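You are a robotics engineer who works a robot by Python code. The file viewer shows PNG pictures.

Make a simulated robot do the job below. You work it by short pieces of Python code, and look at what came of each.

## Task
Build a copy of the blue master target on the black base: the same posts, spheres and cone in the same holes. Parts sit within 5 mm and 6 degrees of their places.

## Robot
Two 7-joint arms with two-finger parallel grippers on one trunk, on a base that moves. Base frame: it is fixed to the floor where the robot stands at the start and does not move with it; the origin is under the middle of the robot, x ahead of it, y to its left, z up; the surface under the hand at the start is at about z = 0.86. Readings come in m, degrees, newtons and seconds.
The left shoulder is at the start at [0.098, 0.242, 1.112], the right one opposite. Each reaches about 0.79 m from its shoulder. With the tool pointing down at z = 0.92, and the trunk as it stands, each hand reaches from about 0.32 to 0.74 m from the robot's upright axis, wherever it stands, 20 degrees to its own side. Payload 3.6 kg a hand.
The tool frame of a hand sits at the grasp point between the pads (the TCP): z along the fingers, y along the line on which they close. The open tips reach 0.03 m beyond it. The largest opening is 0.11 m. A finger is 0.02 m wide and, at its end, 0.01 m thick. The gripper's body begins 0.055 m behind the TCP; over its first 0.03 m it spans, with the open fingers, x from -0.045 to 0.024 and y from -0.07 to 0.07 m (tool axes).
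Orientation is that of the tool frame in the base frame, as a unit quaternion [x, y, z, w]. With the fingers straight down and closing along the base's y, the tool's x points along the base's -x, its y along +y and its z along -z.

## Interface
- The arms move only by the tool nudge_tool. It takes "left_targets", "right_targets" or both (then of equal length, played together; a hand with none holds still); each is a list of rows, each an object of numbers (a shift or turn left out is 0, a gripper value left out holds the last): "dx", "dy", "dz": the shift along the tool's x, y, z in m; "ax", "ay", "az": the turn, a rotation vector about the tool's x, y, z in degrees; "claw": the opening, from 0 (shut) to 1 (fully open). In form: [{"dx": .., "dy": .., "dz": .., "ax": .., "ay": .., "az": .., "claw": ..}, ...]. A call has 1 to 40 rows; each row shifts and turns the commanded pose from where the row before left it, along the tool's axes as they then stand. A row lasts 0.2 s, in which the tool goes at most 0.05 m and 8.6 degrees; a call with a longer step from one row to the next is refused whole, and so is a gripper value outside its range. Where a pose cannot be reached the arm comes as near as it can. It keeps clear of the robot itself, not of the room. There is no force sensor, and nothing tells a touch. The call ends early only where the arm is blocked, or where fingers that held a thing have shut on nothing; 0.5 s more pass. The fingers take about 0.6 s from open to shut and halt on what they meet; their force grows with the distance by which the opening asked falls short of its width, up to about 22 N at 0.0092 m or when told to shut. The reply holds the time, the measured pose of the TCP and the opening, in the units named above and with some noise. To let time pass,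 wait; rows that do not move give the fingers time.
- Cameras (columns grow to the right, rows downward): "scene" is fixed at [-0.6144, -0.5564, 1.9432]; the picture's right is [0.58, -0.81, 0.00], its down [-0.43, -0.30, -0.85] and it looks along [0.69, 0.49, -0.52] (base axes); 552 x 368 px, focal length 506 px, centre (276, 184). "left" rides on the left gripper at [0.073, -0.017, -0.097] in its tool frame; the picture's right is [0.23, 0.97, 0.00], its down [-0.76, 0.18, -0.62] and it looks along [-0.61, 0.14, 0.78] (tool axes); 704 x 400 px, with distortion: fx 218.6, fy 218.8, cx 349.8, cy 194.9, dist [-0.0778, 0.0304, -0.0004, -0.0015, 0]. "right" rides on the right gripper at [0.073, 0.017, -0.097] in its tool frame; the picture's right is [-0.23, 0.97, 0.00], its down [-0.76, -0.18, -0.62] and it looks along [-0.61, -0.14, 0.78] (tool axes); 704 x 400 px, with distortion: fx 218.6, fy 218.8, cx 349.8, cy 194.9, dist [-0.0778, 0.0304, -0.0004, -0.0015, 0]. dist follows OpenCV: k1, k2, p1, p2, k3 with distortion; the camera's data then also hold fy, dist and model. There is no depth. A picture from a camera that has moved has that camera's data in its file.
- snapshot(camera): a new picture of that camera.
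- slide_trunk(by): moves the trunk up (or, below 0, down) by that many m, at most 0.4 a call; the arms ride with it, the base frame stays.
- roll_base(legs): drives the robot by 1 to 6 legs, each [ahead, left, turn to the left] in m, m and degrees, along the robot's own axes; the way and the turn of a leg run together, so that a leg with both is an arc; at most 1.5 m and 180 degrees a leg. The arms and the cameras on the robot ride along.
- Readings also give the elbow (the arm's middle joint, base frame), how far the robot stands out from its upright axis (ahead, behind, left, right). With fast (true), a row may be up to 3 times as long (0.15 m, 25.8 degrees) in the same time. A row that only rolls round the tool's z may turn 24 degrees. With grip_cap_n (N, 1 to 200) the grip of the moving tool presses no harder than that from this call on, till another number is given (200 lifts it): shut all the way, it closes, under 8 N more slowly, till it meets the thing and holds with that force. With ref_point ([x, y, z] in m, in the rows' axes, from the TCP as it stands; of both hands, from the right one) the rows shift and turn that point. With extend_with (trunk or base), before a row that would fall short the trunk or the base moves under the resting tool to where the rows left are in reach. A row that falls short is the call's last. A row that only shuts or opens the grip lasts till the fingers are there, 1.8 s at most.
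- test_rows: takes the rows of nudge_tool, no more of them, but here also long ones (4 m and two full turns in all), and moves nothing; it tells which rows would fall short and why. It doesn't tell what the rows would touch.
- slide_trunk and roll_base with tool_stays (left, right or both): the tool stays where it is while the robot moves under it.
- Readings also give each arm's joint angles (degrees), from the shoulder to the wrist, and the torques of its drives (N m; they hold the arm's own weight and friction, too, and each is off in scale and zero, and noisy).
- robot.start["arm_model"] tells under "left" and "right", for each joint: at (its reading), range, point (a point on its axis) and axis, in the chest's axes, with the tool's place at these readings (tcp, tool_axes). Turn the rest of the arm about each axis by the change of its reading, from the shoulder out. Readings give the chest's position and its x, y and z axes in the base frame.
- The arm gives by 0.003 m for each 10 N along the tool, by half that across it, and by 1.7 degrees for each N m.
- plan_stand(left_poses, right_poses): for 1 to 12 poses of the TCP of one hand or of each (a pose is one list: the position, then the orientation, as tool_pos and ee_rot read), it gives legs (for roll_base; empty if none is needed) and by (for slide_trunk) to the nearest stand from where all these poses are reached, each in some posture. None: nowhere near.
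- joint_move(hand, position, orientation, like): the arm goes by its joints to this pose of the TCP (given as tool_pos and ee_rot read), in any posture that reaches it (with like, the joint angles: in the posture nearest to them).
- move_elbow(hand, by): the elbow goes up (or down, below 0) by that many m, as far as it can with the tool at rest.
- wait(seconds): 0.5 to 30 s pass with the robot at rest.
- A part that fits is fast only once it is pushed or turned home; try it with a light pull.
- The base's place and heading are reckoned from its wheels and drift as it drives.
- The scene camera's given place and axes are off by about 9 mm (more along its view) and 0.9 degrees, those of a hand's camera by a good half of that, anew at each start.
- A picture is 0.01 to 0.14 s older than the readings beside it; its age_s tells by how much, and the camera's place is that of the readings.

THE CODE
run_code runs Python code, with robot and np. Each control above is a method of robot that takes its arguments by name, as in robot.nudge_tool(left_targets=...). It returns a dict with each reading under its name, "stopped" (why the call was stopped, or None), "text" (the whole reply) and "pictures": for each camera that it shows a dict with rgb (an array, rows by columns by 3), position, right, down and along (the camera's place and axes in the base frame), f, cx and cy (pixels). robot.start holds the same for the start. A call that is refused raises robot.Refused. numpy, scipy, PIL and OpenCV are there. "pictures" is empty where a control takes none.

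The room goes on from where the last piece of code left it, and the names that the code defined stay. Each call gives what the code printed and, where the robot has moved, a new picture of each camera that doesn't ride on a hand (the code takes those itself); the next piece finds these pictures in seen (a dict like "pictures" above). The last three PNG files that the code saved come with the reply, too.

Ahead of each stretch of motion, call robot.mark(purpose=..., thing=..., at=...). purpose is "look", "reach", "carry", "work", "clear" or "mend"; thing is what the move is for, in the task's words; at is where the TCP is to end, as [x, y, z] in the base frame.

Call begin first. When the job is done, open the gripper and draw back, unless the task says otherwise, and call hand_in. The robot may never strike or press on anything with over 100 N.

Request:
begin()

```text
The code runs in /workdir/runs/start0.
time: 0.0
left_tool_pos: [0.4334, 0.3547, 1.1163]
left_ee_rot: [-0.001, 1.0, 0.0, 0.0]
left_finger_gap: 0.1099
left_joint angles: [151.6, 65.7, -113.5, 107.3, 163.9, -132.9, 89.9]
left_joint torques: [8.62, -6.93, 5.02, -3.04, 0.09, 0.0, -0.01]
left_elbow: [0.2076, 0.5148, 1.2195]
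right_tool_pos: [0.4091, -0.0477, 1.1689]
right_ee_rot: [0.001, 1.0, 0.0, 0.0]
right_finger_gap: 0.1098
right_joint angles: [143.1, 20.1, -92.6, 97.1, -90.9, 118.8, -141.8]
right_joint torques: [11.02, 2.41, 5.86, -3.3, 0.05, -0.1, -0.19]
right_elbow: [0.3278, -0.3206, 1.3061]
trunk travel left (down, up): [-0.23, 0.533]
robot x, y, heading: [0.0013, 0.0011, -0.0]
stands out: [0.484, 0.27, 0.587, 0.379]
chest position: [0.0789, 0.0008, 1.1159]
chest axes: [[0.9759, 0.0, -0.2182], [0.0, 1.0, -0.0001], [0.2182, 0.0001, 0.9759]]
at 0 s; pictures: scene
```

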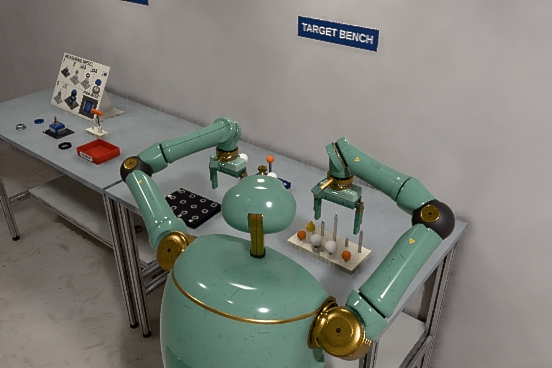

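```python
from PIL import Image
import cv2
print(robot.start.keys())
for c in ['scene','left','right']:
    r=robot.snapshot(camera=c)
    p=r['pictures'][c]
    print({k:v for k,v in p.items() if k!='rgb'})
    im=Image.fromarray(p['rgb']); im=im.resize((im.width*2,im.height*2),Image.LANCZOS); im.save(f'{c}0.png')
print(robot.start['arm_model'])
print(r['text'])
```

```text
dict_keys(['stopped', 'text', 'time', 'left_tool_pos', 'left_ee_rot', 'left_finger_gap', 'left_joint angles', 'left_joint torques', 'left_elbow', 'right_tool_pos', 'right_ee_rot', 'right_finger_gap', 'right_joint angles', 'right_joint torques', 'right_elbow', 'trunk travel left (down, up)', 'robot x, y, heading', 'stands out', 'chest position', 'chest axes', 'pictures', 'arm_model'])
{'position': array([-0.6144, -0.5564,  1.9432]), 'right': array([ 0.5804, -0.8143,  0.    ]), 'down': array([-0.426 , -0.3036, -0.8523]), 'along': array([ 0.694 ,  0.4947, -0.5231]), 'f': 505.5, 'cx': 276.0, 'cy': 184.0, 'age_s': 0.052}
{'position': array([0.3584, 0.339 , 1.2139]), 'right': array([-2.277e-01,  9.737e-01, -5.000e-04]), 'down': array([0.7621, 0.1785, 0.6224]), 'along': array([ 0.6061,  0.1413, -0.7827]), 'f': 218.6, 'cx': 349.8, 'cy': 194.9, 'fy': 218.8, 'dist': array([-0.0778,  0.0304, -0.0004, -0.0015,  0.    ]), 'model': 'radial', 'age_s': 0.041}
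{'position': array([ 0.3357, -0.0317,  1.2652]), 'right': array([2.263e-01, 9.741e-01, 3.000e-04]), 'down': array([ 0.762 , -0.1772,  0.6228]), 'along': array([ 0.6067, -0.1407, -0.7824]), 'f': 218.6, 'cx': 349.8, 'cy': 194.9, 'fy': 218.8, 'dist': array([-0.0778,  0.0304, -0.0004, -0.0015,  0.    ]), 'model': 'radial', 'age_s': 0.018}
{'left': {'at': [151.64, 65.68, -113.5, 107.34, 163.86, -132.9, 89.89], 'range': [[-66.0, 170.0], [-23.0, 147.0], [-147.0, 147.0], [2.0, 144.0], [-164.0, 164.0], [-164.0, 164.0], [-172.0, 172.0]], 'point': [[0.0193, 0.1735, 0.0002], [0.0193, 0.2415, 0.0002], [0.0376, 0.3268, 0.0341], [0.1021, 0.5148, 0.1293], [0.1744, 0.4786, 0.1822], [0.3028, 0.3548, 0.2632], [0.3148, 0.3548, 0.2095]], 'axis': [[0.0, -1.0, -0.0001], [-0.8802, -0.0001, 0.4745], [-0.1954, -0.9112, -0.3627], [0.6348, 0.1643, -0.755], [-0.6553, 0.6322, -0.4134], [-0.9543, -0.0027, 0.2987], [-0.2187, -0.0002, 0.9758]], 'slides': [False, False, False, False, False, False, False], 'tcp': [0.3443, 0.3549, 0.0778], 'tool_axes': [[-0.9758, -0.0011, -0.2187], [-0.0011, 1.0, 0.0], [0.2187, 0.0002, -0.9758]]}, 'right': {'at': [143.07, 20.07, -92.62, 97.11, -90.95, 118.78, -141.82], 'range': [[-66.0, 170.0], [-23.0, 147.0], [-147.0, 147.0], [2.0, 144.0], [-164.0, 164.0], [-164.0, 164.0], [-172.0, 172.0]], 'point': [[0.0193, -0.1738, 0.0001], [0.0193, -0.2419, 0.0001], [0.0721, -0.274, 0.0704], [0.2023, -0.3216, 0.2417], [0.2353, -0.2384, 0.2783], [0.2687, -0.0478, 0.3081], [0.2807, -0.0478, 0.2544]], 'axis': [[0.0, -1.0, -0.0001], [0.7997, 0.0001, -0.6004], [0.5639, -0.3433, 0.7511], [-0.7895, 0.0428, 0.6123], [0.1707, 0.9735, 0.152], [-0.4138, 0.6807, -0.6045], [0.2177, 0.0003, -0.976]], 'slides': [False, False, False, False, False, False, False], 'tcp': [0.31, -0.0477, 0.1226], 'tool_axes':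 [[-0.976, -0.0002, -0.2177], [-0.0003, 1.0, 0.0003], [0.2177, 0.0003, -0.976]]}}
taken
at 0 s; pictures: scene0.png, left0.png, right0.png
```

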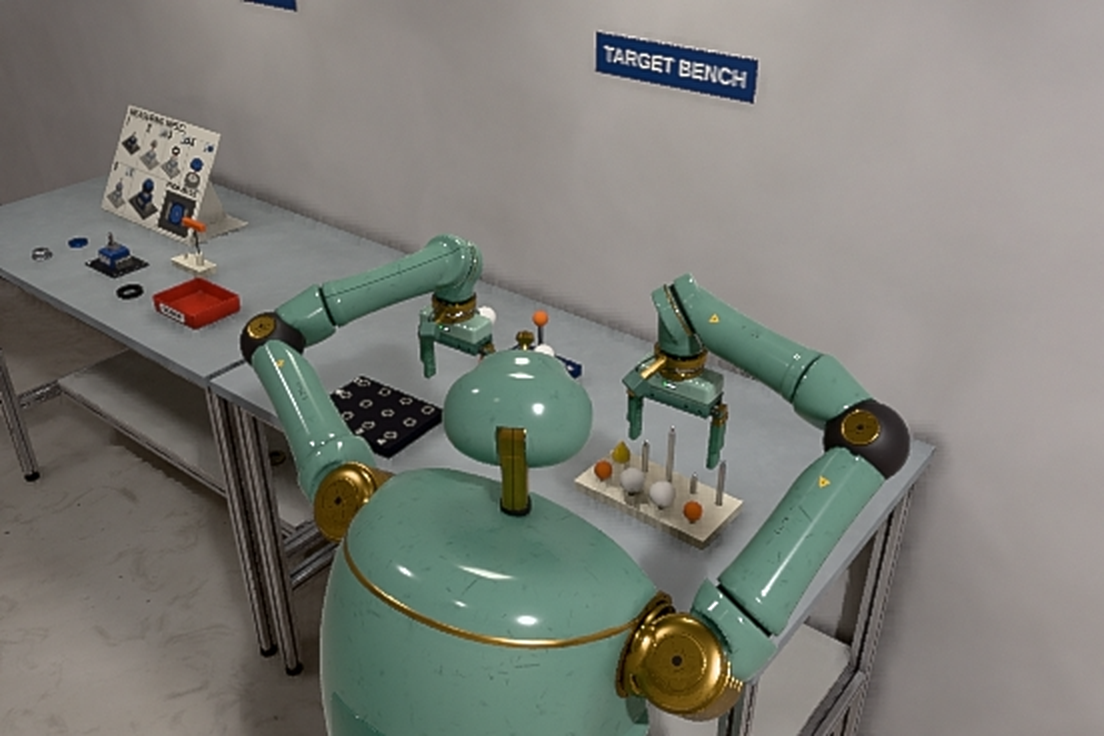

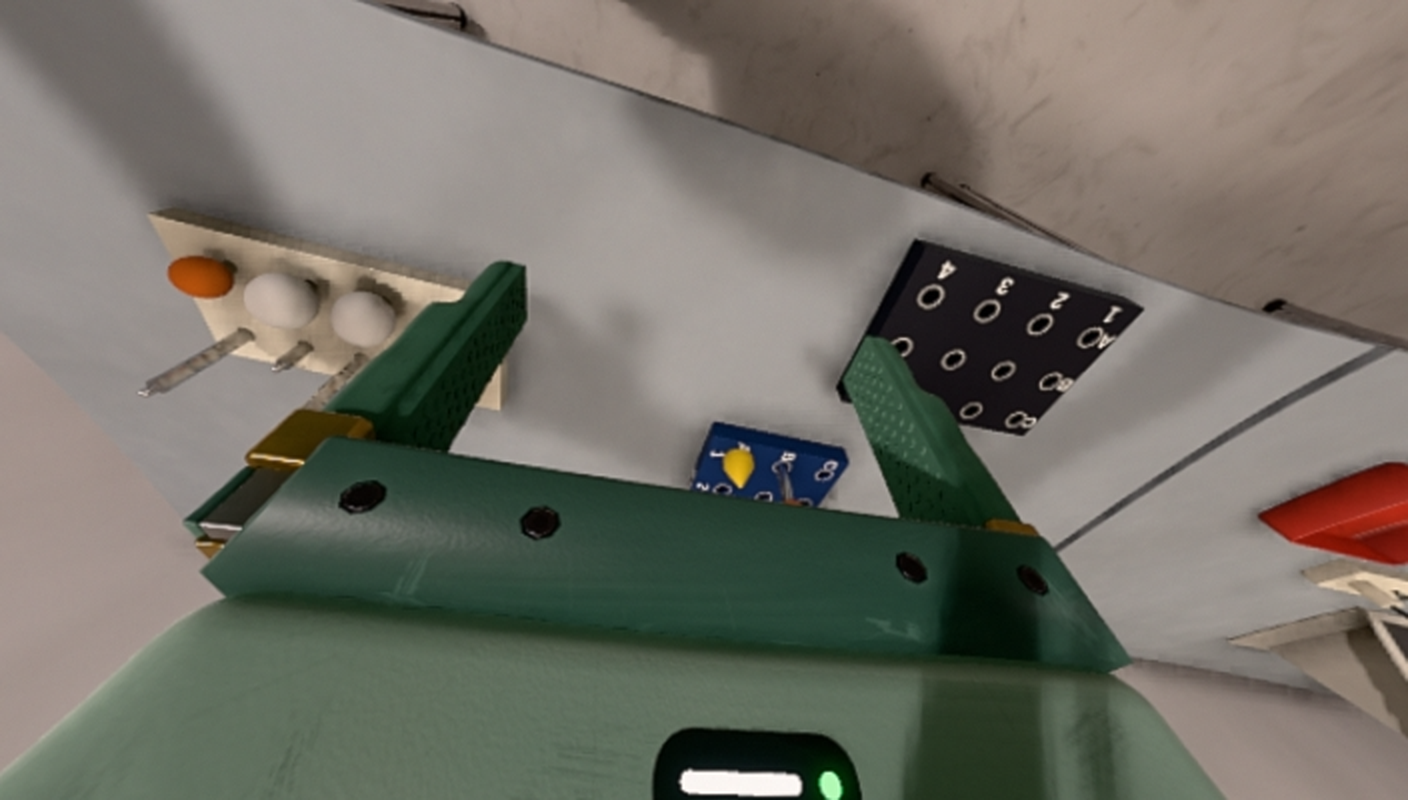

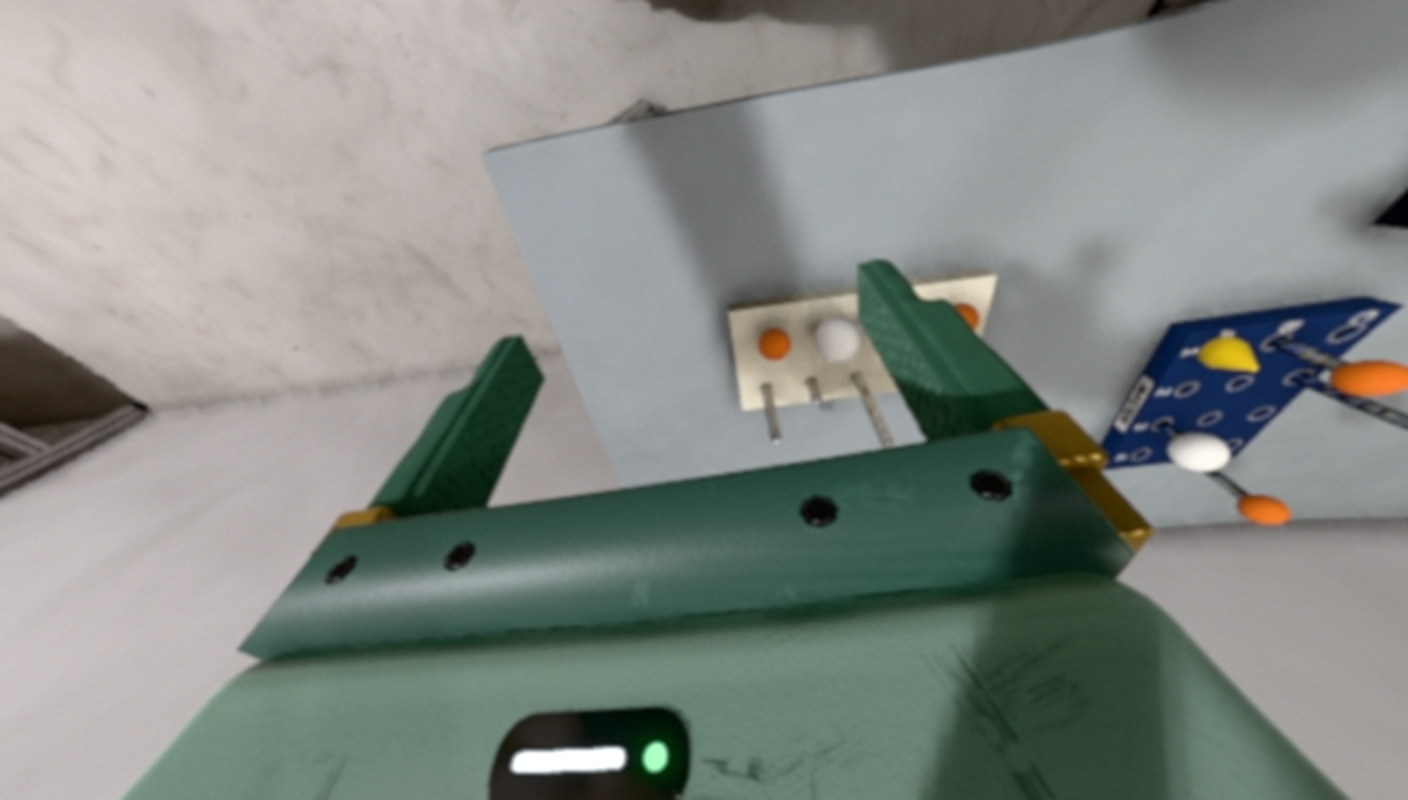

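```python
from scipy.spatial.transform import Rotation as Rot
def snap(c,n=4):
    ims=[];
    for i in range(n):
        r=robot.snapshot(camera=c); p=r['pictures'][c]; ims.append(p['rgb'].astype(float))
    p=dict(p); p['rgb']=np.clip(np.mean(ims,0),0,255).astype(np.uint8); p['f32']=np.mean(ims,0)
    p['reading']={k:v for k,v in r.items() if k not in('pictures','text')}
    return p
def crop(p,x0,y0,x1,y1,s,name,flip=False,grid=True,gain=1.0):
    im=p['rgb'][y0:y1,x0:x1]
    im=np.clip(im*gain,0,255).astype(np.uint8)
    im=cv2.resize(im,None,fx=s,fy=s,interpolation=cv2.INTER_CUBIC)
    if flip: im=np.ascontiguousarray(im[::-1,::-1])
    elif grid:
        st=10 if s>=6 else 20
        for x in range((x0//st+1)*st,x1,st):
            X=int((x-x0+.5)*s); cv2.line(im,(X,0),(X,8),(255,0,0),1); cv2.putText(im,str(x),(X-12,20),0,0.4,(255,0,0),1)
        for y in range((y0//st+1)*st,y1,st):
            Y=int((y-y0+.5)*s); cv2.line(im,(0,Y),(8,Y),(255,0,0),1); cv2.putText(im,str(y),(10,Y+4),0,0.4,(255,0,0),1)
    Image.fromarray(im).save(name)
    return im
S0=snap('scene',8);L0=snap('left',8);R0=snap('right',8)
print(S0['reading'])
crop(S0,270,190,390,290,10,'a.png');crop(S0,150,130,310,240,8,'b.png');crop(R0,540,130,704,280,7,'c.png',flip=True);
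```

```text
{'stopped': None, 'taken': ''}
at 0 s; pictures: a.png, b.png, c.png
```

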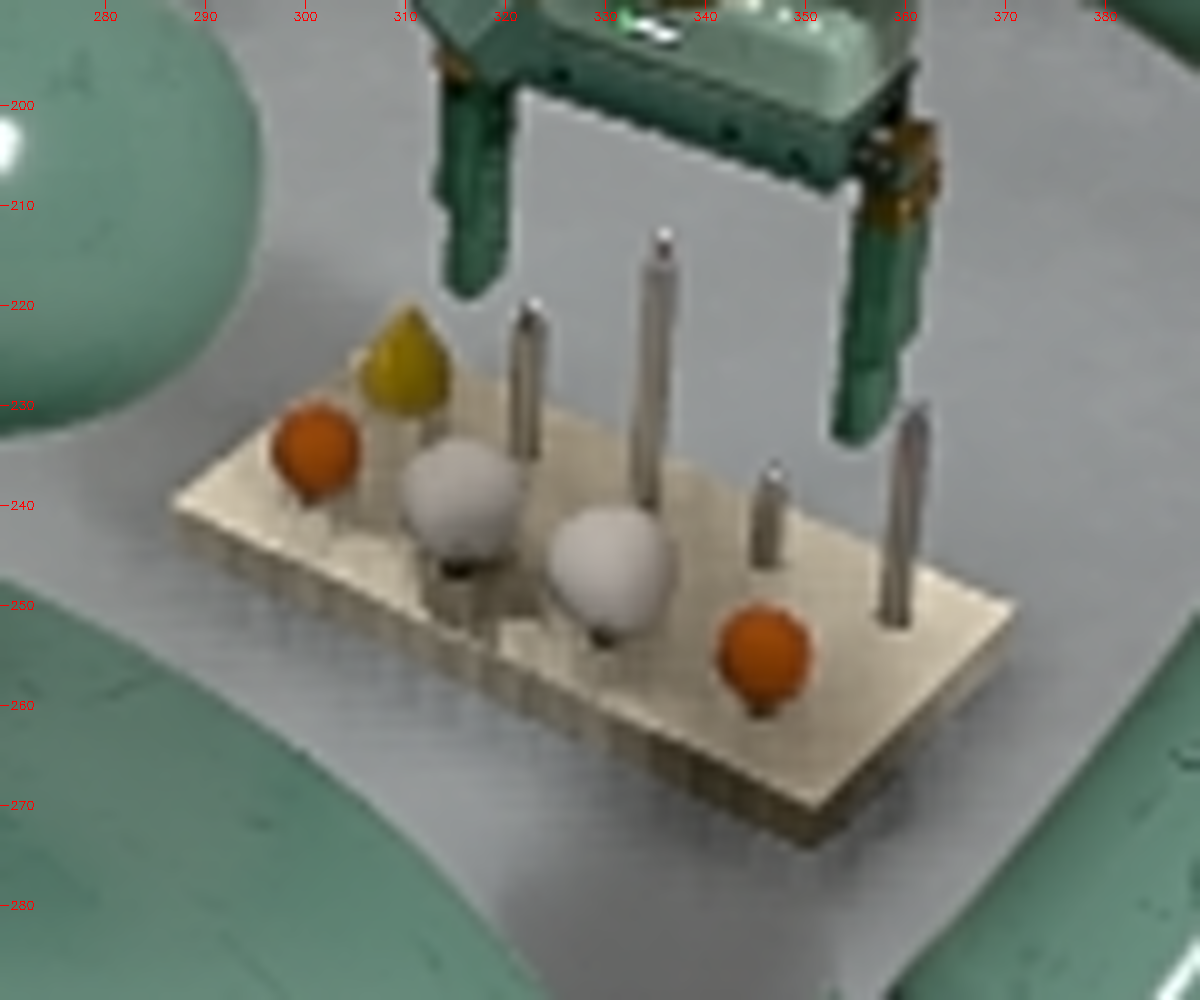

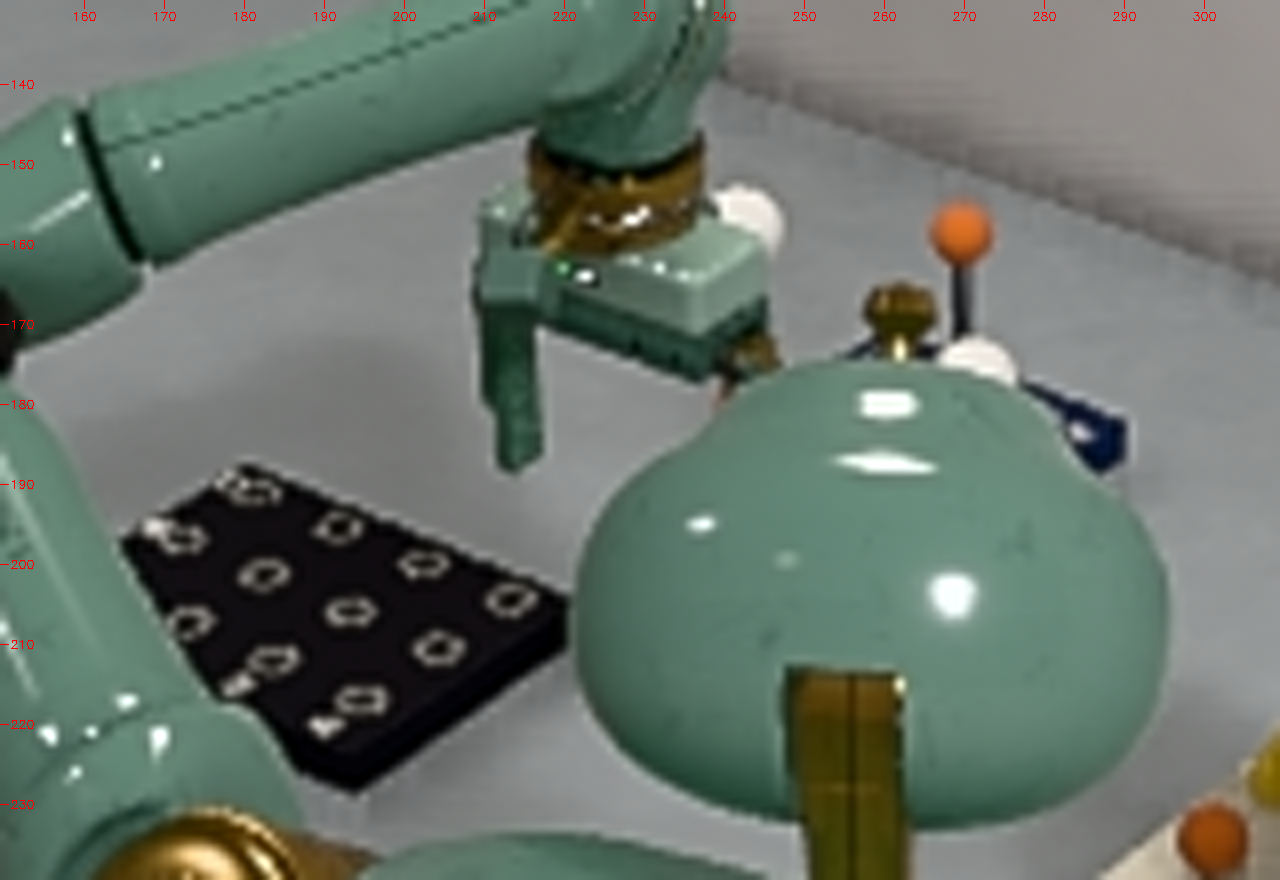

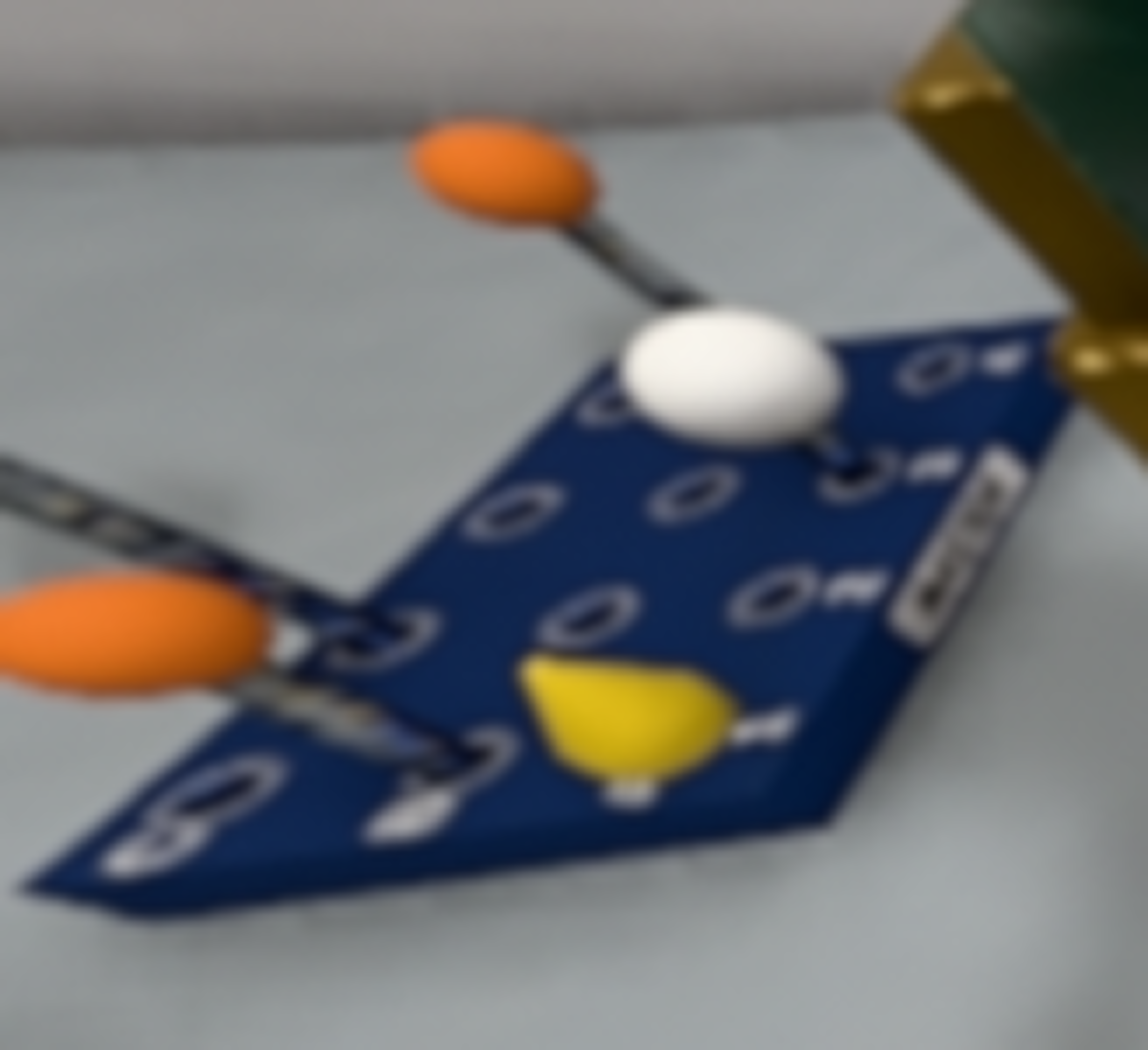

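```python
def Kof(p): return np.array([[p['f'],0,p['cx']],[0,p.get('fy',p['f']),p['cy']],[0,0,1.]])
def Rof(p):
    M=np.stack([p['right'],p['down'],p['along']],1); u,s,vt=np.linalg.svd(M); return u@vt
def ray(p,uv):
    uv=np.array(uv,float).reshape(-1,1,2)
    n=cv2.undistortPointsIter(uv,Kof(p),np.array(p.get('dist',np.zeros(5)),float),None,None,(3,100,1e-9)).reshape(-1,2)
    d=np.c_[n,np.ones(len(n))]@Rof(p).T
    return d/np.linalg.norm(d,axis=1,keepdims=True)
def onz(p,uv,z):
    d=ray(p,uv); t=(z-p['position'][2])/d[:,2]; return p['position']+d*t[:,None]
def proj(p,X):
    Xc=(np.array(X,float).reshape(-1,3)-p['position'])@Rof(p)
    x=Xc[:,0]/Xc[:,2];y=Xc[:,1]/Xc[:,2]
    k1,k2,p1,p2,k3=p.get('dist',np.zeros(5))
    r2=x*x+y*y; rad=1+k1*r2+k2*r2*r2+k3*r2**3
    xd=x*rad+2*p1*x*y+p2*(r2+2*x*x); yd=y*rad+p1*(r2+2*y*y)+2*p2*x*y
    return np.c_[p['f']*xd+p['cx'],p.get('fy',p['f'])*yd+p['cy']]
def tri(obs):
    A=np.zeros((3,3));b=np.zeros(3)
    for p,uv in obs:
        d=ray(p,uv)[0];M=np.eye(3)-np.outer(d,d);A+=M;b+=M@p['position']
    X=np.linalg.solve(A,b)
    return X,[np.round(proj(p,X)[0]-uv,1) for p,uv in obs]
np.set_printoptions(precision=4,suppress=True,linewidth=160)
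crop(L0,410,110,580,225,8,'a.png');crop(L0,60,95,260,215,7,'b.png');crop(R0,355,125,510,235,8,'c.png');
```

```text
at 0 s; pictures: a.png, b.png, c.png
```

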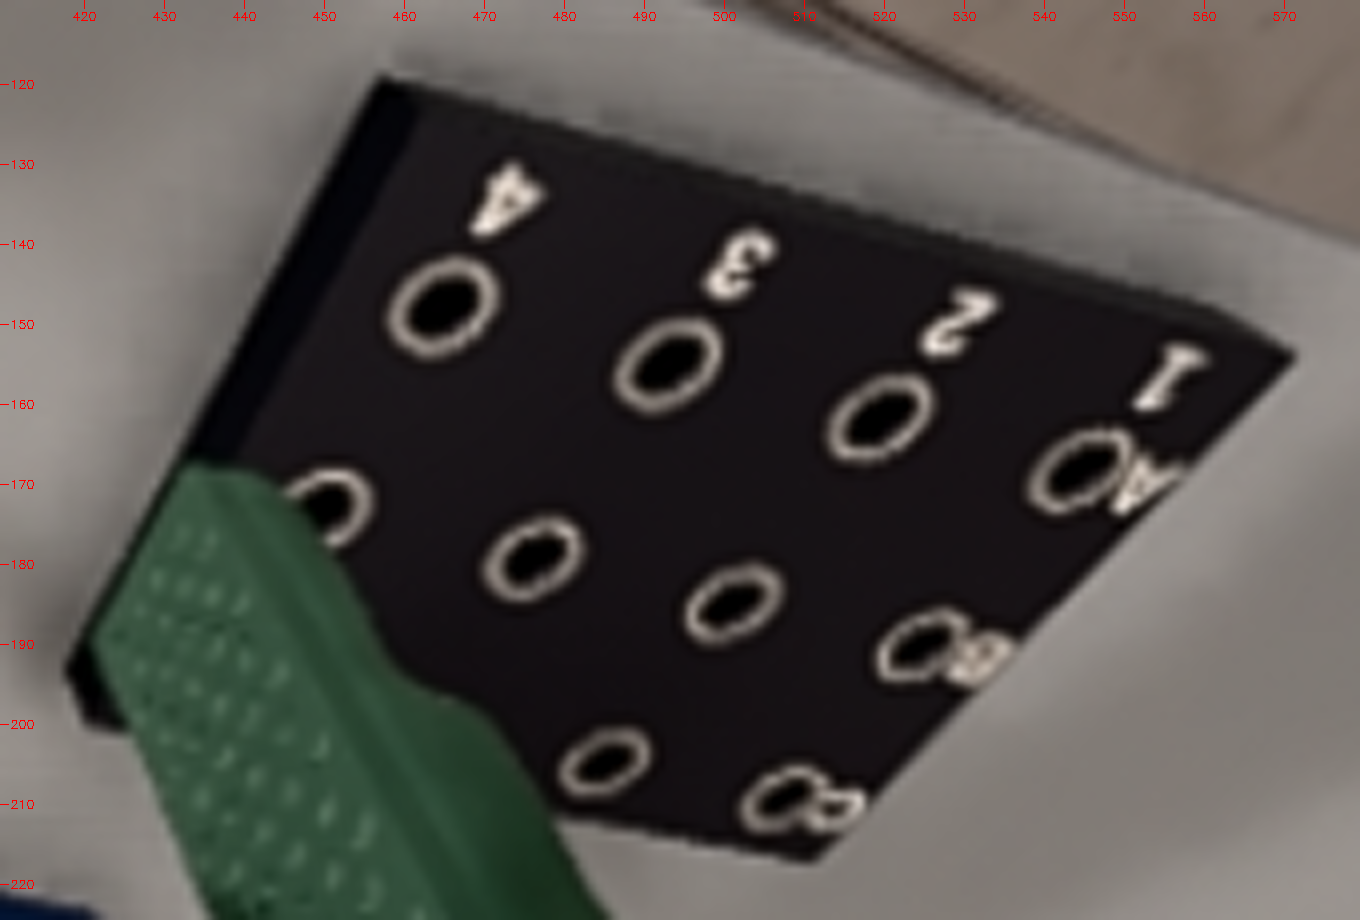

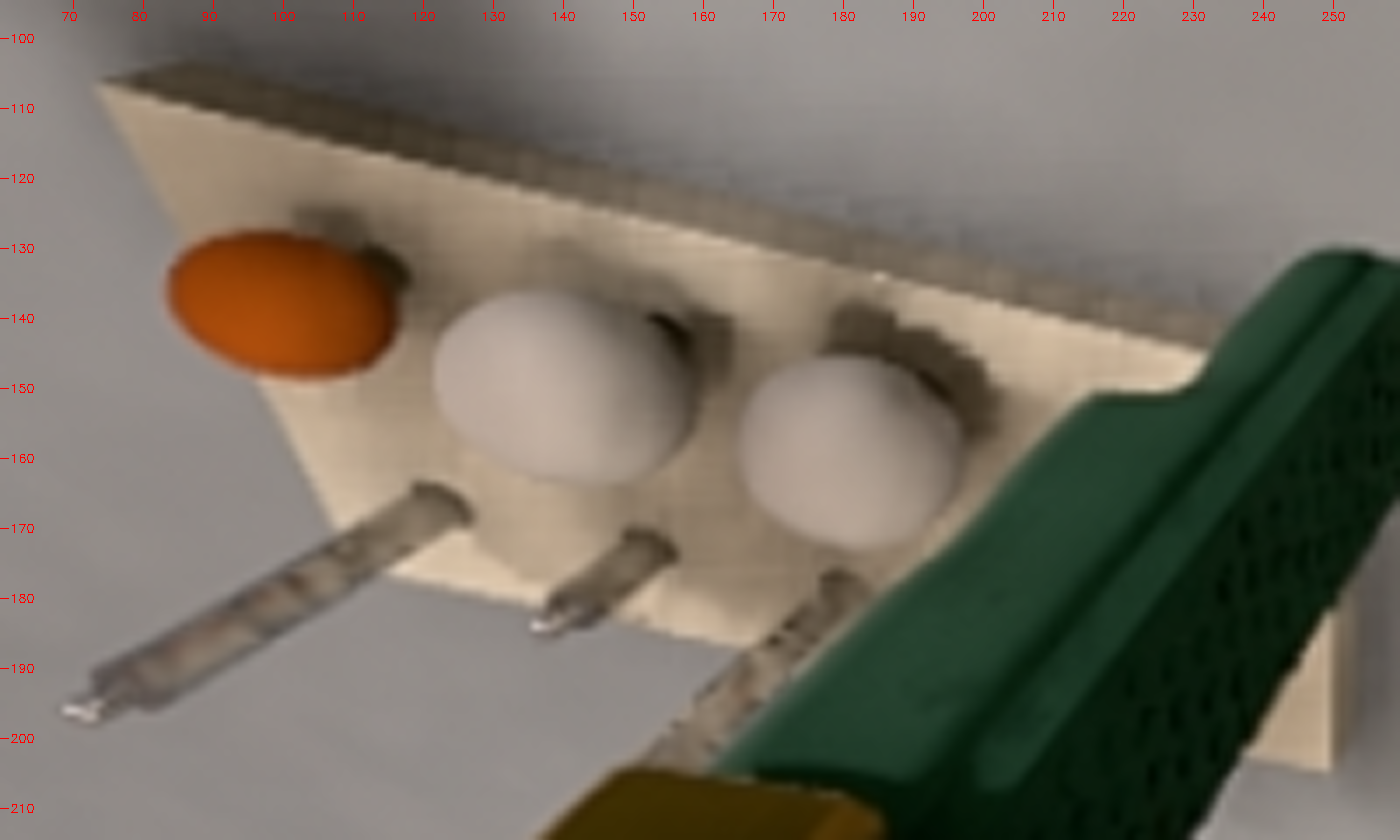

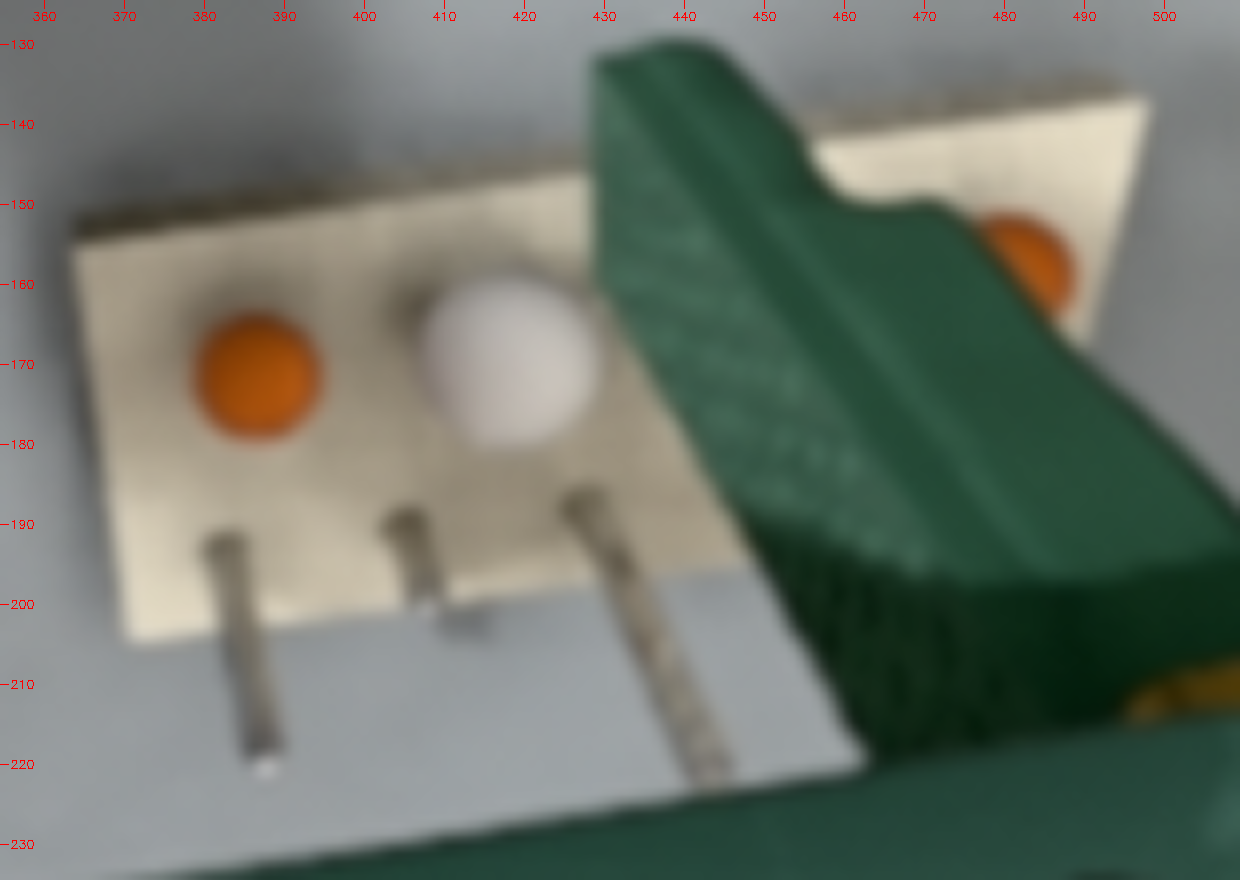

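```python
crop(L0,335,200,435,260,12,'a.png');crop(R0,540,135,704,275,8,'b.png');crop(S0,30,40,130,160,8,'c.png');
```

```text
at 0 s; pictures: a.png, b.png, c.png
```

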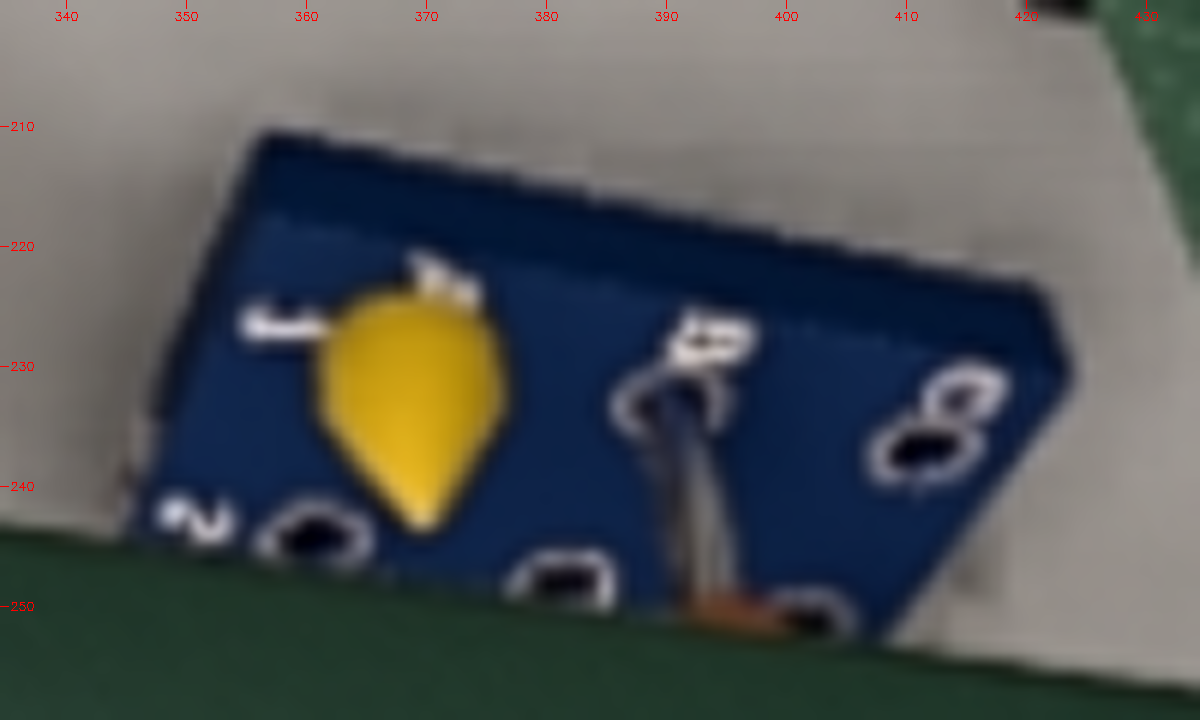

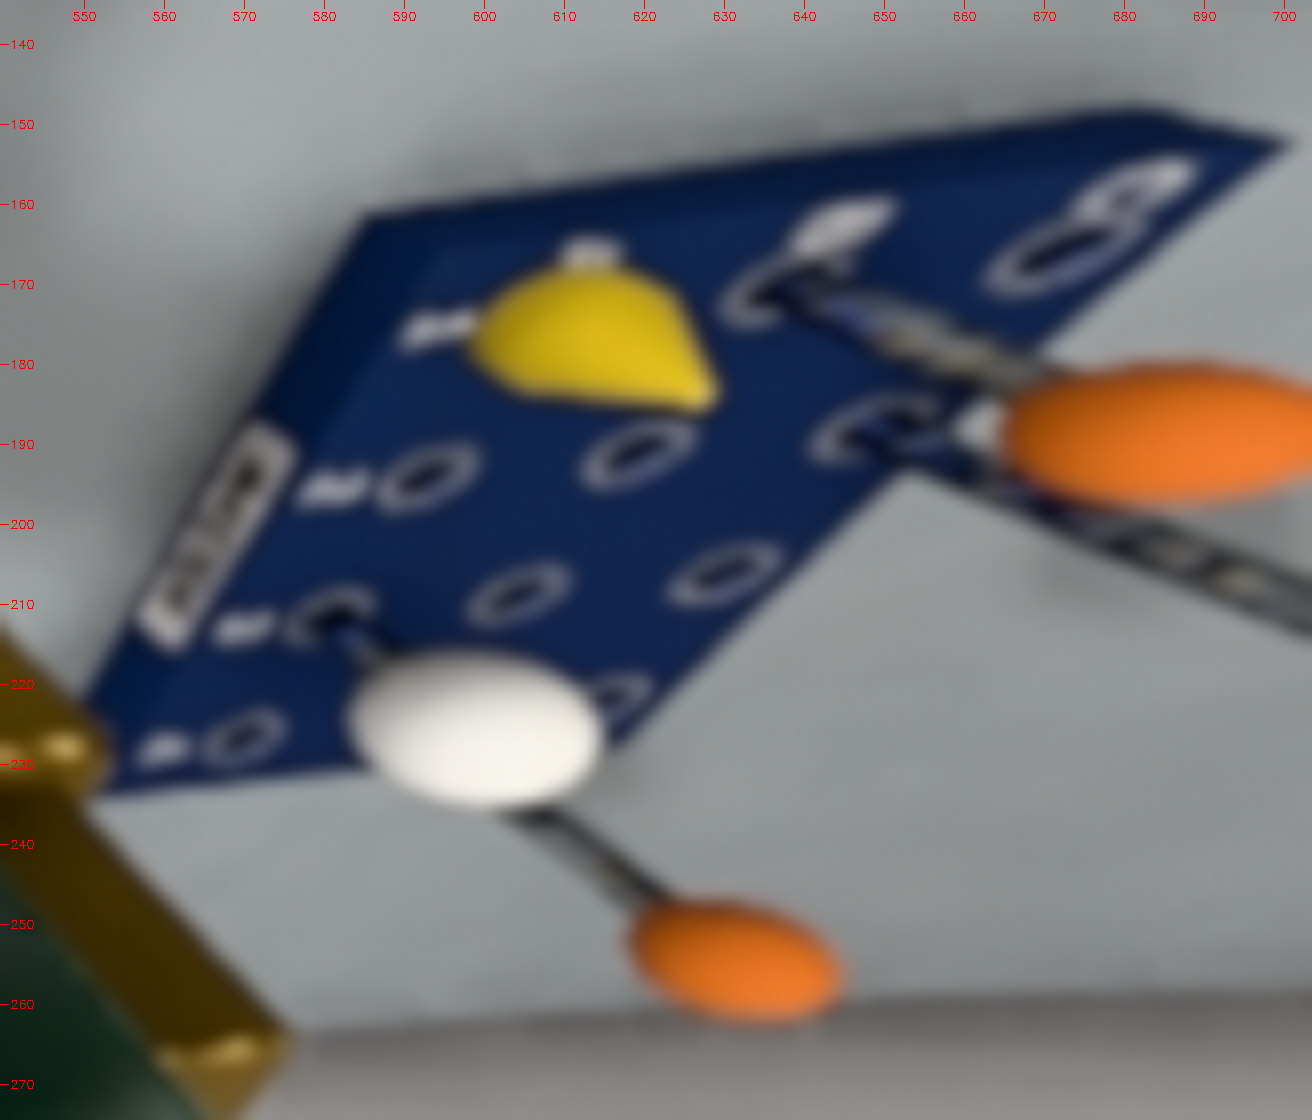

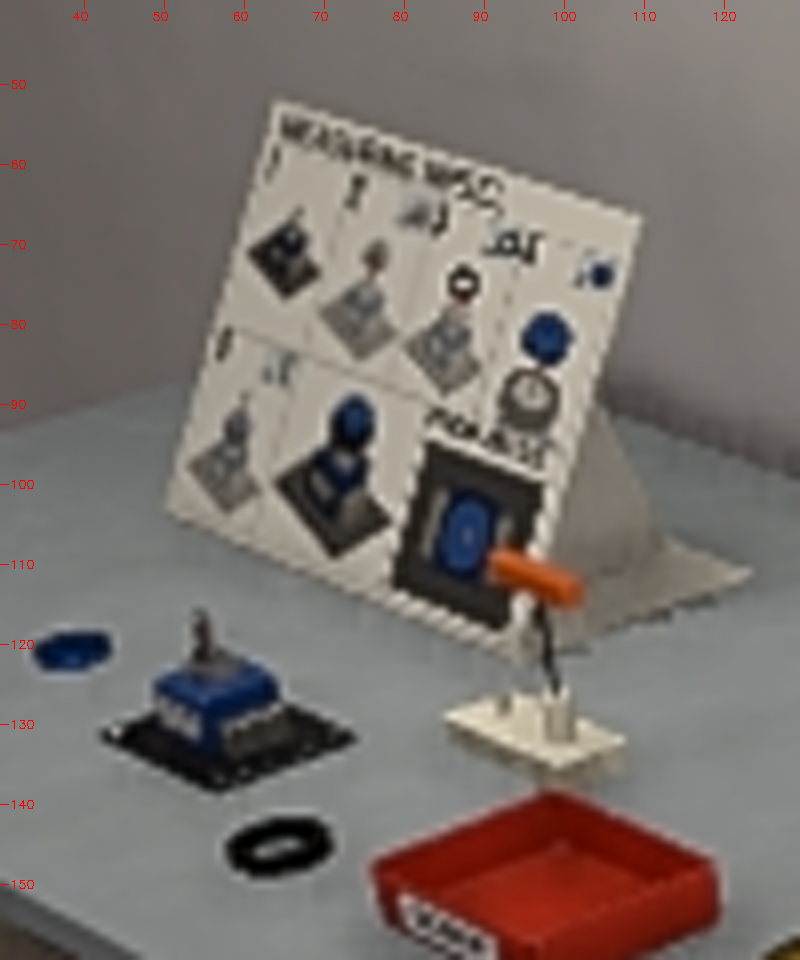

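```python
def cp(x0,y0,s): return lambda X,Y: np.array([x0+X/s-.5,y0+Y/s-.5])
Lb=cp(410,110,8);Lt=cp(60,95,7);Rt=cp(355,125,8);Lm=cp(335,200,12);Rm=cp(540,135,8);St=cp(270,190,10);Sb=cp(150,130,8)
O={
'bA4':[(L0,Lb(443,306)),(S0,Sb(361,700))],
'bA3':[(L0,Lb(668,364)),(S0,Sb(273,660))],
'bA2':[(L0,Lb(880,418)),(S0,Sb(188,623))],
'bB3':[(L0,Lb(533,559)),(S0,Sb(350,611))],
'bB2':[(L0,Lb(733,604)),(S0,Sb(264,574))],
'bB1':[(L0,Lb(925,645)),(S0,Sb(181,538))],
'bC2':[(L0,Lb(604,762)),(S0,Sb(338,527))],
'bC1':[(L0,Lb(786,798)),(S0,Sb(256,492))],
'tr_nr':[(L0,Lt(97,82)),(R0,Rt(72,245)),(S0,St(815,806))],
'tr_fr':[(R0,Rt(127,645)),(S0,St(1018,604))],
'tr_nl':[(R0,Rt(1152,97)),(S0,St(170,503))],
'o1':[(L0,Lt(285,304)),(R0,Rt(258,377)),(S0,St(764,654))],
'w1':[(L0,Lt(567,388)),(R0,Rt(510,363)),(S0,St(611,568))],
'w2':[(L0,Lt(851,452)),(S0,St(462,499))],
'o2':[(R0,Rt(1008,275)),(S0,St(317,449))],
'p1b':[(L0,Lt(440,508)),(R0,Rt(226,549)),(S0,St(896,620))],
'p1t':[(L0,Lt(80,713)),(R0,Rt(267,769)),(S0,St(918,404))],
'p2b':[(L0,Lt(650,551)),(R0,Rt(404,525)),(S0,St(766,560))],
'p2t':[(L0,Lt(543,627)),(R0,Rt(428,609)),(S0,St(774,468))],
'p3b':[(L0,Lt(845,590)),(R0,Rt(584,505)),(S0,St(645,503))],
'mcone':[(L0,Lm(422,525)),(R0,Rm(710,400))],
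'mA2':[(L0,Lm(315,538)),(R0,Rm(428,478))],
'mB2':[(L0,Lm(562,582)),(R0,Rm(637,455))],
'mC1':[(L0,Lm(925,450)),(R0,Rm(1063,252))],
'mB1':[(L0,Lm(670,404)),(R0,Rm(785,288))],
'mo4':[(R0,Rm(732,960)),(S0,Sb(962,232))],
'mw3':[(R0,Rm(474,729)),(S0,Sb(976,378))],
}
P={}
for k,o in O.items():
    P[k],e=tri(o);print(k,P[k],e)
```

```text
bA4 [0.489  0.606  0.8285] [array([ 2.1, -0.1]), array([0.9, 0.4])]
bA3 [0.4912 0.6707 0.8258] [array([0.3, 0. ]), array([0.1, 0.1])]
bA2 [0.4903 0.7307 0.8273] [array([-1.6, -0.5]), array([-0.5, -0.6])]
bB3 [0.5615 0.6868 0.8088] [array([0.9, 0.1]), array([0.4, 0.2])]
bB2 [0.5604 0.7493 0.8104] [array([-0.9, -0.3]), array([-0.4, -0.4])]
bB1 [0.553  0.8016 0.8202] [array([-2.3, -1.3]), array([-0.7, -1.1])]
bC2 [0.64   0.7752 0.786 ] [array([-0.2, -0.1]), array([-0.1, -0.1])]
bC1 [0.6274 0.824  0.8012] [array([-1.9, -1.2]), array([-0.7, -1. ])]
tr_nr [ 0.5386 -0.0453  0.8746] [array([ 2.6, -5.3]), array([ 2.7, -3.9]), array([ 4.4, -3.2])]
tr_fr [ 0.6525 -0.0546  0.886 ] [array([ 1.3, -6.1]), array([ 3., -3.])]
tr_nl [0.6093 0.2653 0.7963] [array([ 1.6, -0.2]), array([0.7, 0.5])]
o1 [ 0.5703 -0.007   0.8987] [array([ 2.7, -5. ]), array([ 2.4, -4.3]), array([ 4.1, -3.5])]
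w1 [0.5748 0.0525 0.9044] [array([ 3.2, -4.6]), array([ 2.3, -4.9]), array([ 4.3, -3.6])]
w2 [0.5717 0.116  0.9051] [array([ 3.6, -7.4]), array([ 2.2, -3.2])]
o2 [0.6478 0.2229 0.8153] [array([ 2.8, -0.8]), array([1.6, 0.7])]
p1b [ 0.6393 -0.0212  0.8762] [array([ 1.8, -5.1]), array([ 2.3, -3.9]), array([ 4., -4.])]
p1t [ 0.6369 -0.0202  0.9656] [array([ 0.5, -5.9]), array([ 3.4, -4.3]), array([ 3.7, -3.7])]
p2b [0.6421 0.0289 0.8759] [array([ 1.8, -4.8]), array([ 2.6, -4.1]), array([ 4.2, -3.7])]
p2t [0.6407 0.0289 0.9142] [array([ 1.1, -4.7]), array([ 3.3, -4.2]), array([ 4.1, -3.3])]
p3b [0.6458 0.0782 0.8754] [array([ 1.9, -4. ]), array([ 2.4, -4.5]), array([ 4.1, -3.5])]
mcone [0.7025 0.4619 0.9216] [array([-0. ,  0.6]), array([-0.4, -0.6])]
mA2 [0.7598 0.4595 0.881 ] [array([-0.1,  0.8]), array([-0.4, -0.8])]
mB2 [0.7636 0.5127 0.8804] [array([-0.1,  1. ]), array([-0.6, -1. ])]
mC1 [0.7095 0.5694 0.8799] [array([-0.1,  1. ]), array([-0.6, -1. ])]
mB1 [0.706  0.515  0.8813] [array([-0.1,  0.9]), array([-0.5, -0.9])]
mo4 [0.8626 0.5113 0.9636] [array([ 1.2, -8.5]), array([ 3.3, -3.5])]
mw3 [0.8449 0.497  0.8912] [array([-1.9, -6.7]), array([ 1.9, -3.6])]
at 0 s; pictures: none, as the robot has not moved
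```

```python
for i in range(4):
    p=robot.snapshot(camera='left')['pictures']['left'];print(p['position'],p['right'],p['along'],p['age_s'],p['rgb'][100,100])
# master holes from right view on z=0.88
H={'A2':Rm(428,478),'B2':Rm(637,455),'C1':Rm(1063,252),'B1':Rm(785,288),'C2':Rm(880,430),'A3':Rm(330,617),'B3':Rm(518,596),'C3':Rm(724,575),'A4':Rm(243,738)}
Z=0.88
ij=np.array([[ 'ABC'.index(k[0]),int(k[1])-1,1] for k in H]);XY=np.array([onz(R0,v,Z)[0] for v in H.values()])
Mm=np.linalg.lstsq(ij,XY,rcond=None)[0];print(Mm, np.abs(ij@Mm-XY).max())
def height(p,uv,xy):
    zs=np.arange(0.86,1.1,0.0005);e=np.linalg.norm(proj(p,np.c_[np.tile(xy[:2],(len(zs),1)),zs])-uv,axis=1);return zs[e.argmin()]-Z,e.min()
mh=lambda k:np.array(['ABC'.index(k[0]),int(k[1])-1,1])@Mm
print('A3',height(R0,Rm(474,729),mh('A3')),'B4',height(R0,Rm(732,960),mh('B4')),'B1',height(R0,Rm(1175,434),mh('B1')),'cone',height(R0,Rm(715,402),mh('A1')))
off=Sb(962,232)-proj(S0,mh('B4')+[0,0,height(R0,Rm(732,960),mh('B4'))[0]])[0];print(off)
print('C2',height(S0,Sb(745,222)-off,mh('C2')),'A3',height(S0,Sb(976,378)-off,mh('A3')))
for k in O:
    if k[0]=='b': print(k,onz(L0,O[k][0][1],Z))
print('table edge',onz(L0,[[250,24],[350,56],[600,143]],0.86),onz(R0,[[244,76],[400,45]],0.86))
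q=[0,1,0,0]
poses=[[0.64,-0.02,0.95]+q,[0.64,-0.02,1.08]+q,[0.57,-0.01,0.91]+q,[0.65,0.18,0.91]+q,[0.47,0.74,0.91]+q,[0.58,0.69,0.98]+q,[0.58,0.69,1.1]+q,[0.47,0.57,0.92]+q]
print(robot.plan_stand(left_poses=poses))
```

```text
[0.3584 0.339  1.2139] [-0.2277  0.9737 -0.0005] [ 0.6061  0.1413 -0.7827] 0.041 [90 85 81]
[0.3584 0.339  1.2139] [-0.2277  0.9737 -0.0005] [ 0.6061  0.1413 -0.7827] 0.041 [78 75 70]
[0.3584 0.339  1.2139] [-0.2277  0.9737 -0.0005] [ 0.6061  0.1413 -0.7827] 0.041 [80 75 72]
[0.3584 0.339  1.2139] [-0.2277  0.9737 -0.0005] [ 0.6061  0.1413 -0.7827] 0.041 [85 80 77]
[[ 0.0033  0.0535 -0.    ]
 [ 0.057  -0.0031  0.    ]
 [ 0.7069  0.4658  0.88  ]] 0.0015909981650245042
A3 (np.float64(0.04849999999999244), np.float64(0.12672948036906173)) B4 (np.float64(0.09299999999998754), np.float64(0.14173235702663192)) B1 (np.float64(0.06849999999999024), np.float64(0.7667048918746804)) cone (np.float64(0.040999999999993264), np.float64(0.4318396865608976))
[-6.1681  7.171 ]
C2 (np.float64(0.12749999999998385), np.float64(1.303326812921749)) A3 (np.float64(0.05199999999999205), np.float64(0.23958792108127974))
bA4 [[0.4726 0.5668 0.88  ]]
bA3 [[0.4727 0.6239 0.88  ]]
bA2 [[0.4726 0.681  0.88  ]]
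bB3 [[0.5259 0.6238 0.88  ]]
bB2 [[0.5258 0.681  0.88  ]]
bB1 [[0.5251 0.7385 0.88  ]]
bC2 [[0.5782 0.6801 0.88  ]]
bC1 [[0.5781 0.7379 0.88  ]]
table edge [[0.3838 0.2108 0.86  ]
 [0.3907 0.3469 0.86  ]
 [0.4115 0.8194 0.86  ]] [[ 0.3593 -0.2205  0.86  ]
 [ 0.3755  0.0403  0.86  ]]
{'stopped': None, 'text': 'legs: [[0.225, 0.075, 0.0], [0.0, 0.0, -15.0]]\nby: 0.1', 'legs': [[0.225, 0.075, 0.0], [0.0, 0.0, -15.0]], 'by': 0.1, 'pictures': {}}
at 0 s; pictures: scene
```

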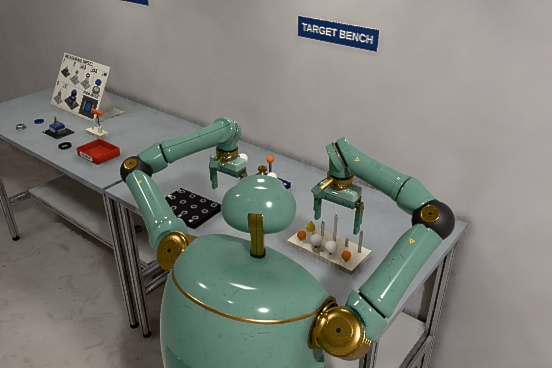

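```python
from scipy.optimize import least_squares
AM=robot.start['arm_model']
def fk(h,qd):
    m=AM[h];Rm_=np.eye(3);t=np.zeros(3);pts=[]
    for i in range(7):
        a=np.array(m['axis'][i]);a=a/np.linalg.norm(a);p=np.array(m['point'][i])
        pts.append(Rm_@p+t)
        Ri=cv2.Rodrigues(a*np.radians(qd[i]-m['at'][i]))[0]
        t=t+Rm_@(p-Ri@p);Rm_=Rm_@Ri
    return Rm_@np.array(m['tcp'])+t,Rm_@np.array(m['tool_axes']).T,pts
Cp=np.array(robot.start['chest position']);CR=np.array(robot.start['chest axes']).T
def Rdown(yaw): return Rot.from_euler('z',yaw,degrees=True).as_matrix()@np.diag([-1.,1,-1])
def ik(h,pos,Rw,q0,Cp=Cp,CR=CR):
    lo,hi=np.array(AM[h]['range']).T
    pc=CR.T@(np.array(pos)-Cp);Rc=CR.T@Rw
    def f(q):
        p,R_,_=fk(h,q);return np.r_[(p-pc)*1000,cv2.Rodrigues(R_@Rc.T)[0].ravel()*300,(q-q0)*0.003]
    s=least_squares(f,np.clip(q0,lo+.01,hi-.01),bounds=(lo,hi),max_nfev=60)
    return s.x,np.linalg.norm(s.fun[:6])
q0=np.array(AM['left']['at'])
for sh in [(0.10,0.04,0.0),(0.12,0.04,0.05)]:
  print(sh)
  for yaw in (0,):
    for ps in poses:
        q,e=ik('left',ps[:3],Rdown(yaw),q0,Cp+sh);print(yaw,ps[:3],np.round(q),round(e,2),CR@fk('left',q)[2][3]+Cp+sh)
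```

```text
(0.1, 0.04, 0.0)
0 [0.64, -0.02, 0.95] [ 106.   -3.  -90.   65.  130. -111.  105.] 0.0 [0.5073 0.237  1.1314]
0 [0.64, -0.02, 1.08] [ 122.   -6.  -90.   55.  150. -123.  106.] 0.0 [0.4871 0.2194 1.2145]
0 [0.57, -0.01, 0.91] [ 115.    2. -107.   88.  130.  -88.  108.] 0.0 [0.5047 0.2626 1.1719]
0 [0.65, 0.18, 0.91] [ 120.   26. -117.   91.  131.  -84.   82.] 0.0 [0.4796 0.3976 1.186 ]
0 [0.47, 0.74, 0.91] [ 133.   92. -122.   67.  124. -108.   10.] 0.0 [0.2196 0.5949 1.1069]
0 [0.58, 0.69, 0.98] [ 126.   71. -115.   54.  135. -114.   18.] 0.0 [0.3176 0.5691 1.1517]
0 [0.58, 0.69, 1.1] [ 140.   61. -120.   38.  148. -134.   24.] 0.0 [0.3456 0.5417 1.207 ]
0 [0.47, 0.57, 0.92] [ 137.  100. -120.  109.  126. -118.   50.] 0.0 [0.1827 0.5941 1.084 ]
(0.12, 0.04, 0.05)
0 [0.64, -0.02, 0.95] [ 113.   -3. -109.   72.  132.  -89.   98.] 0.0 [0.5246 0.2369 1.2068]
0 [0.64, -0.02, 1.08] [ 115.   -2.  -87.   68.  141. -119.  112.] 0.0 [0.5206 0.2408 1.231 ]
0 [0.57, -0.01, 0.91] [ 115.   -1. -116.   91.  125.  -76.  108.] 0.0 [0.5245 0.2504 1.2178]
0 [0.65, 0.18, 0.91] [ 117.   26. -122.   95.  123.  -75.   83.] 0.0 [0.503  0.3979 1.2211]
0 [0.47, 0.74, 0.91] [ 129.   95. -126.   70.  121.  -97.    5.] 0.0 [0.2235 0.5952 1.1456]
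0 [0.58, 0.69, 0.98] [ 120.   77. -113.   62.  129. -106.   17.] 0.0 [0.3122 0.5805 1.1805]
0 [0.58, 0.69, 1.1] [ 139.   72. -116.   55.  140. -129.   27.] 0.0 [0.3249 0.5702 1.2237]
0 [0.47, 0.57, 0.92] [ 125.  103. -118.  112.  116. -104.   43.] 0.0 [0.1822 0.5922 1.1319]
at 0 s; pictures: none, as the robot has not moved
```

```python
print(onz(R0,[[322,52],[385,26],[440,20],[330,5],[580,3]],0.0))
print(onz(L0,[[231,8],[463,90],[637,152]],0.0))
print(onz(L0,[[200,2],[535,122]],0.5),onz(L0,[[200,2],[535,122]],0.3))
crop(R0,230,0,640,100,3,'a.png',gain=1.3);crop(L0,160,0,704,180,2,'b.png',gain=1.3);crop(S0,80,180,480,368,3,'c.png',gain=1.3);
```

```text
[[ 0.4041 -0.188   0.    ]
 [ 0.3686  0.1318  0.    ]
 [ 0.4005  0.3858  0.    ]
 [ 0.2371 -0.0984  0.    ]
 [ 0.4879  0.9885  0.    ]]
[[ 0.4065 -0.1792  0.    ]
 [ 0.476   0.979   0.    ]
 [ 0.5429  2.2621  0.    ]]
[[ 0.3926 -0.0404  0.5   ]
 [ 0.4559  1.0146  0.5   ]] [[ 0.4021 -0.1467  0.3   ]
 [ 0.4832  1.2038  0.3   ]]
at 0 s; pictures: a.png, b.png, c.png
```

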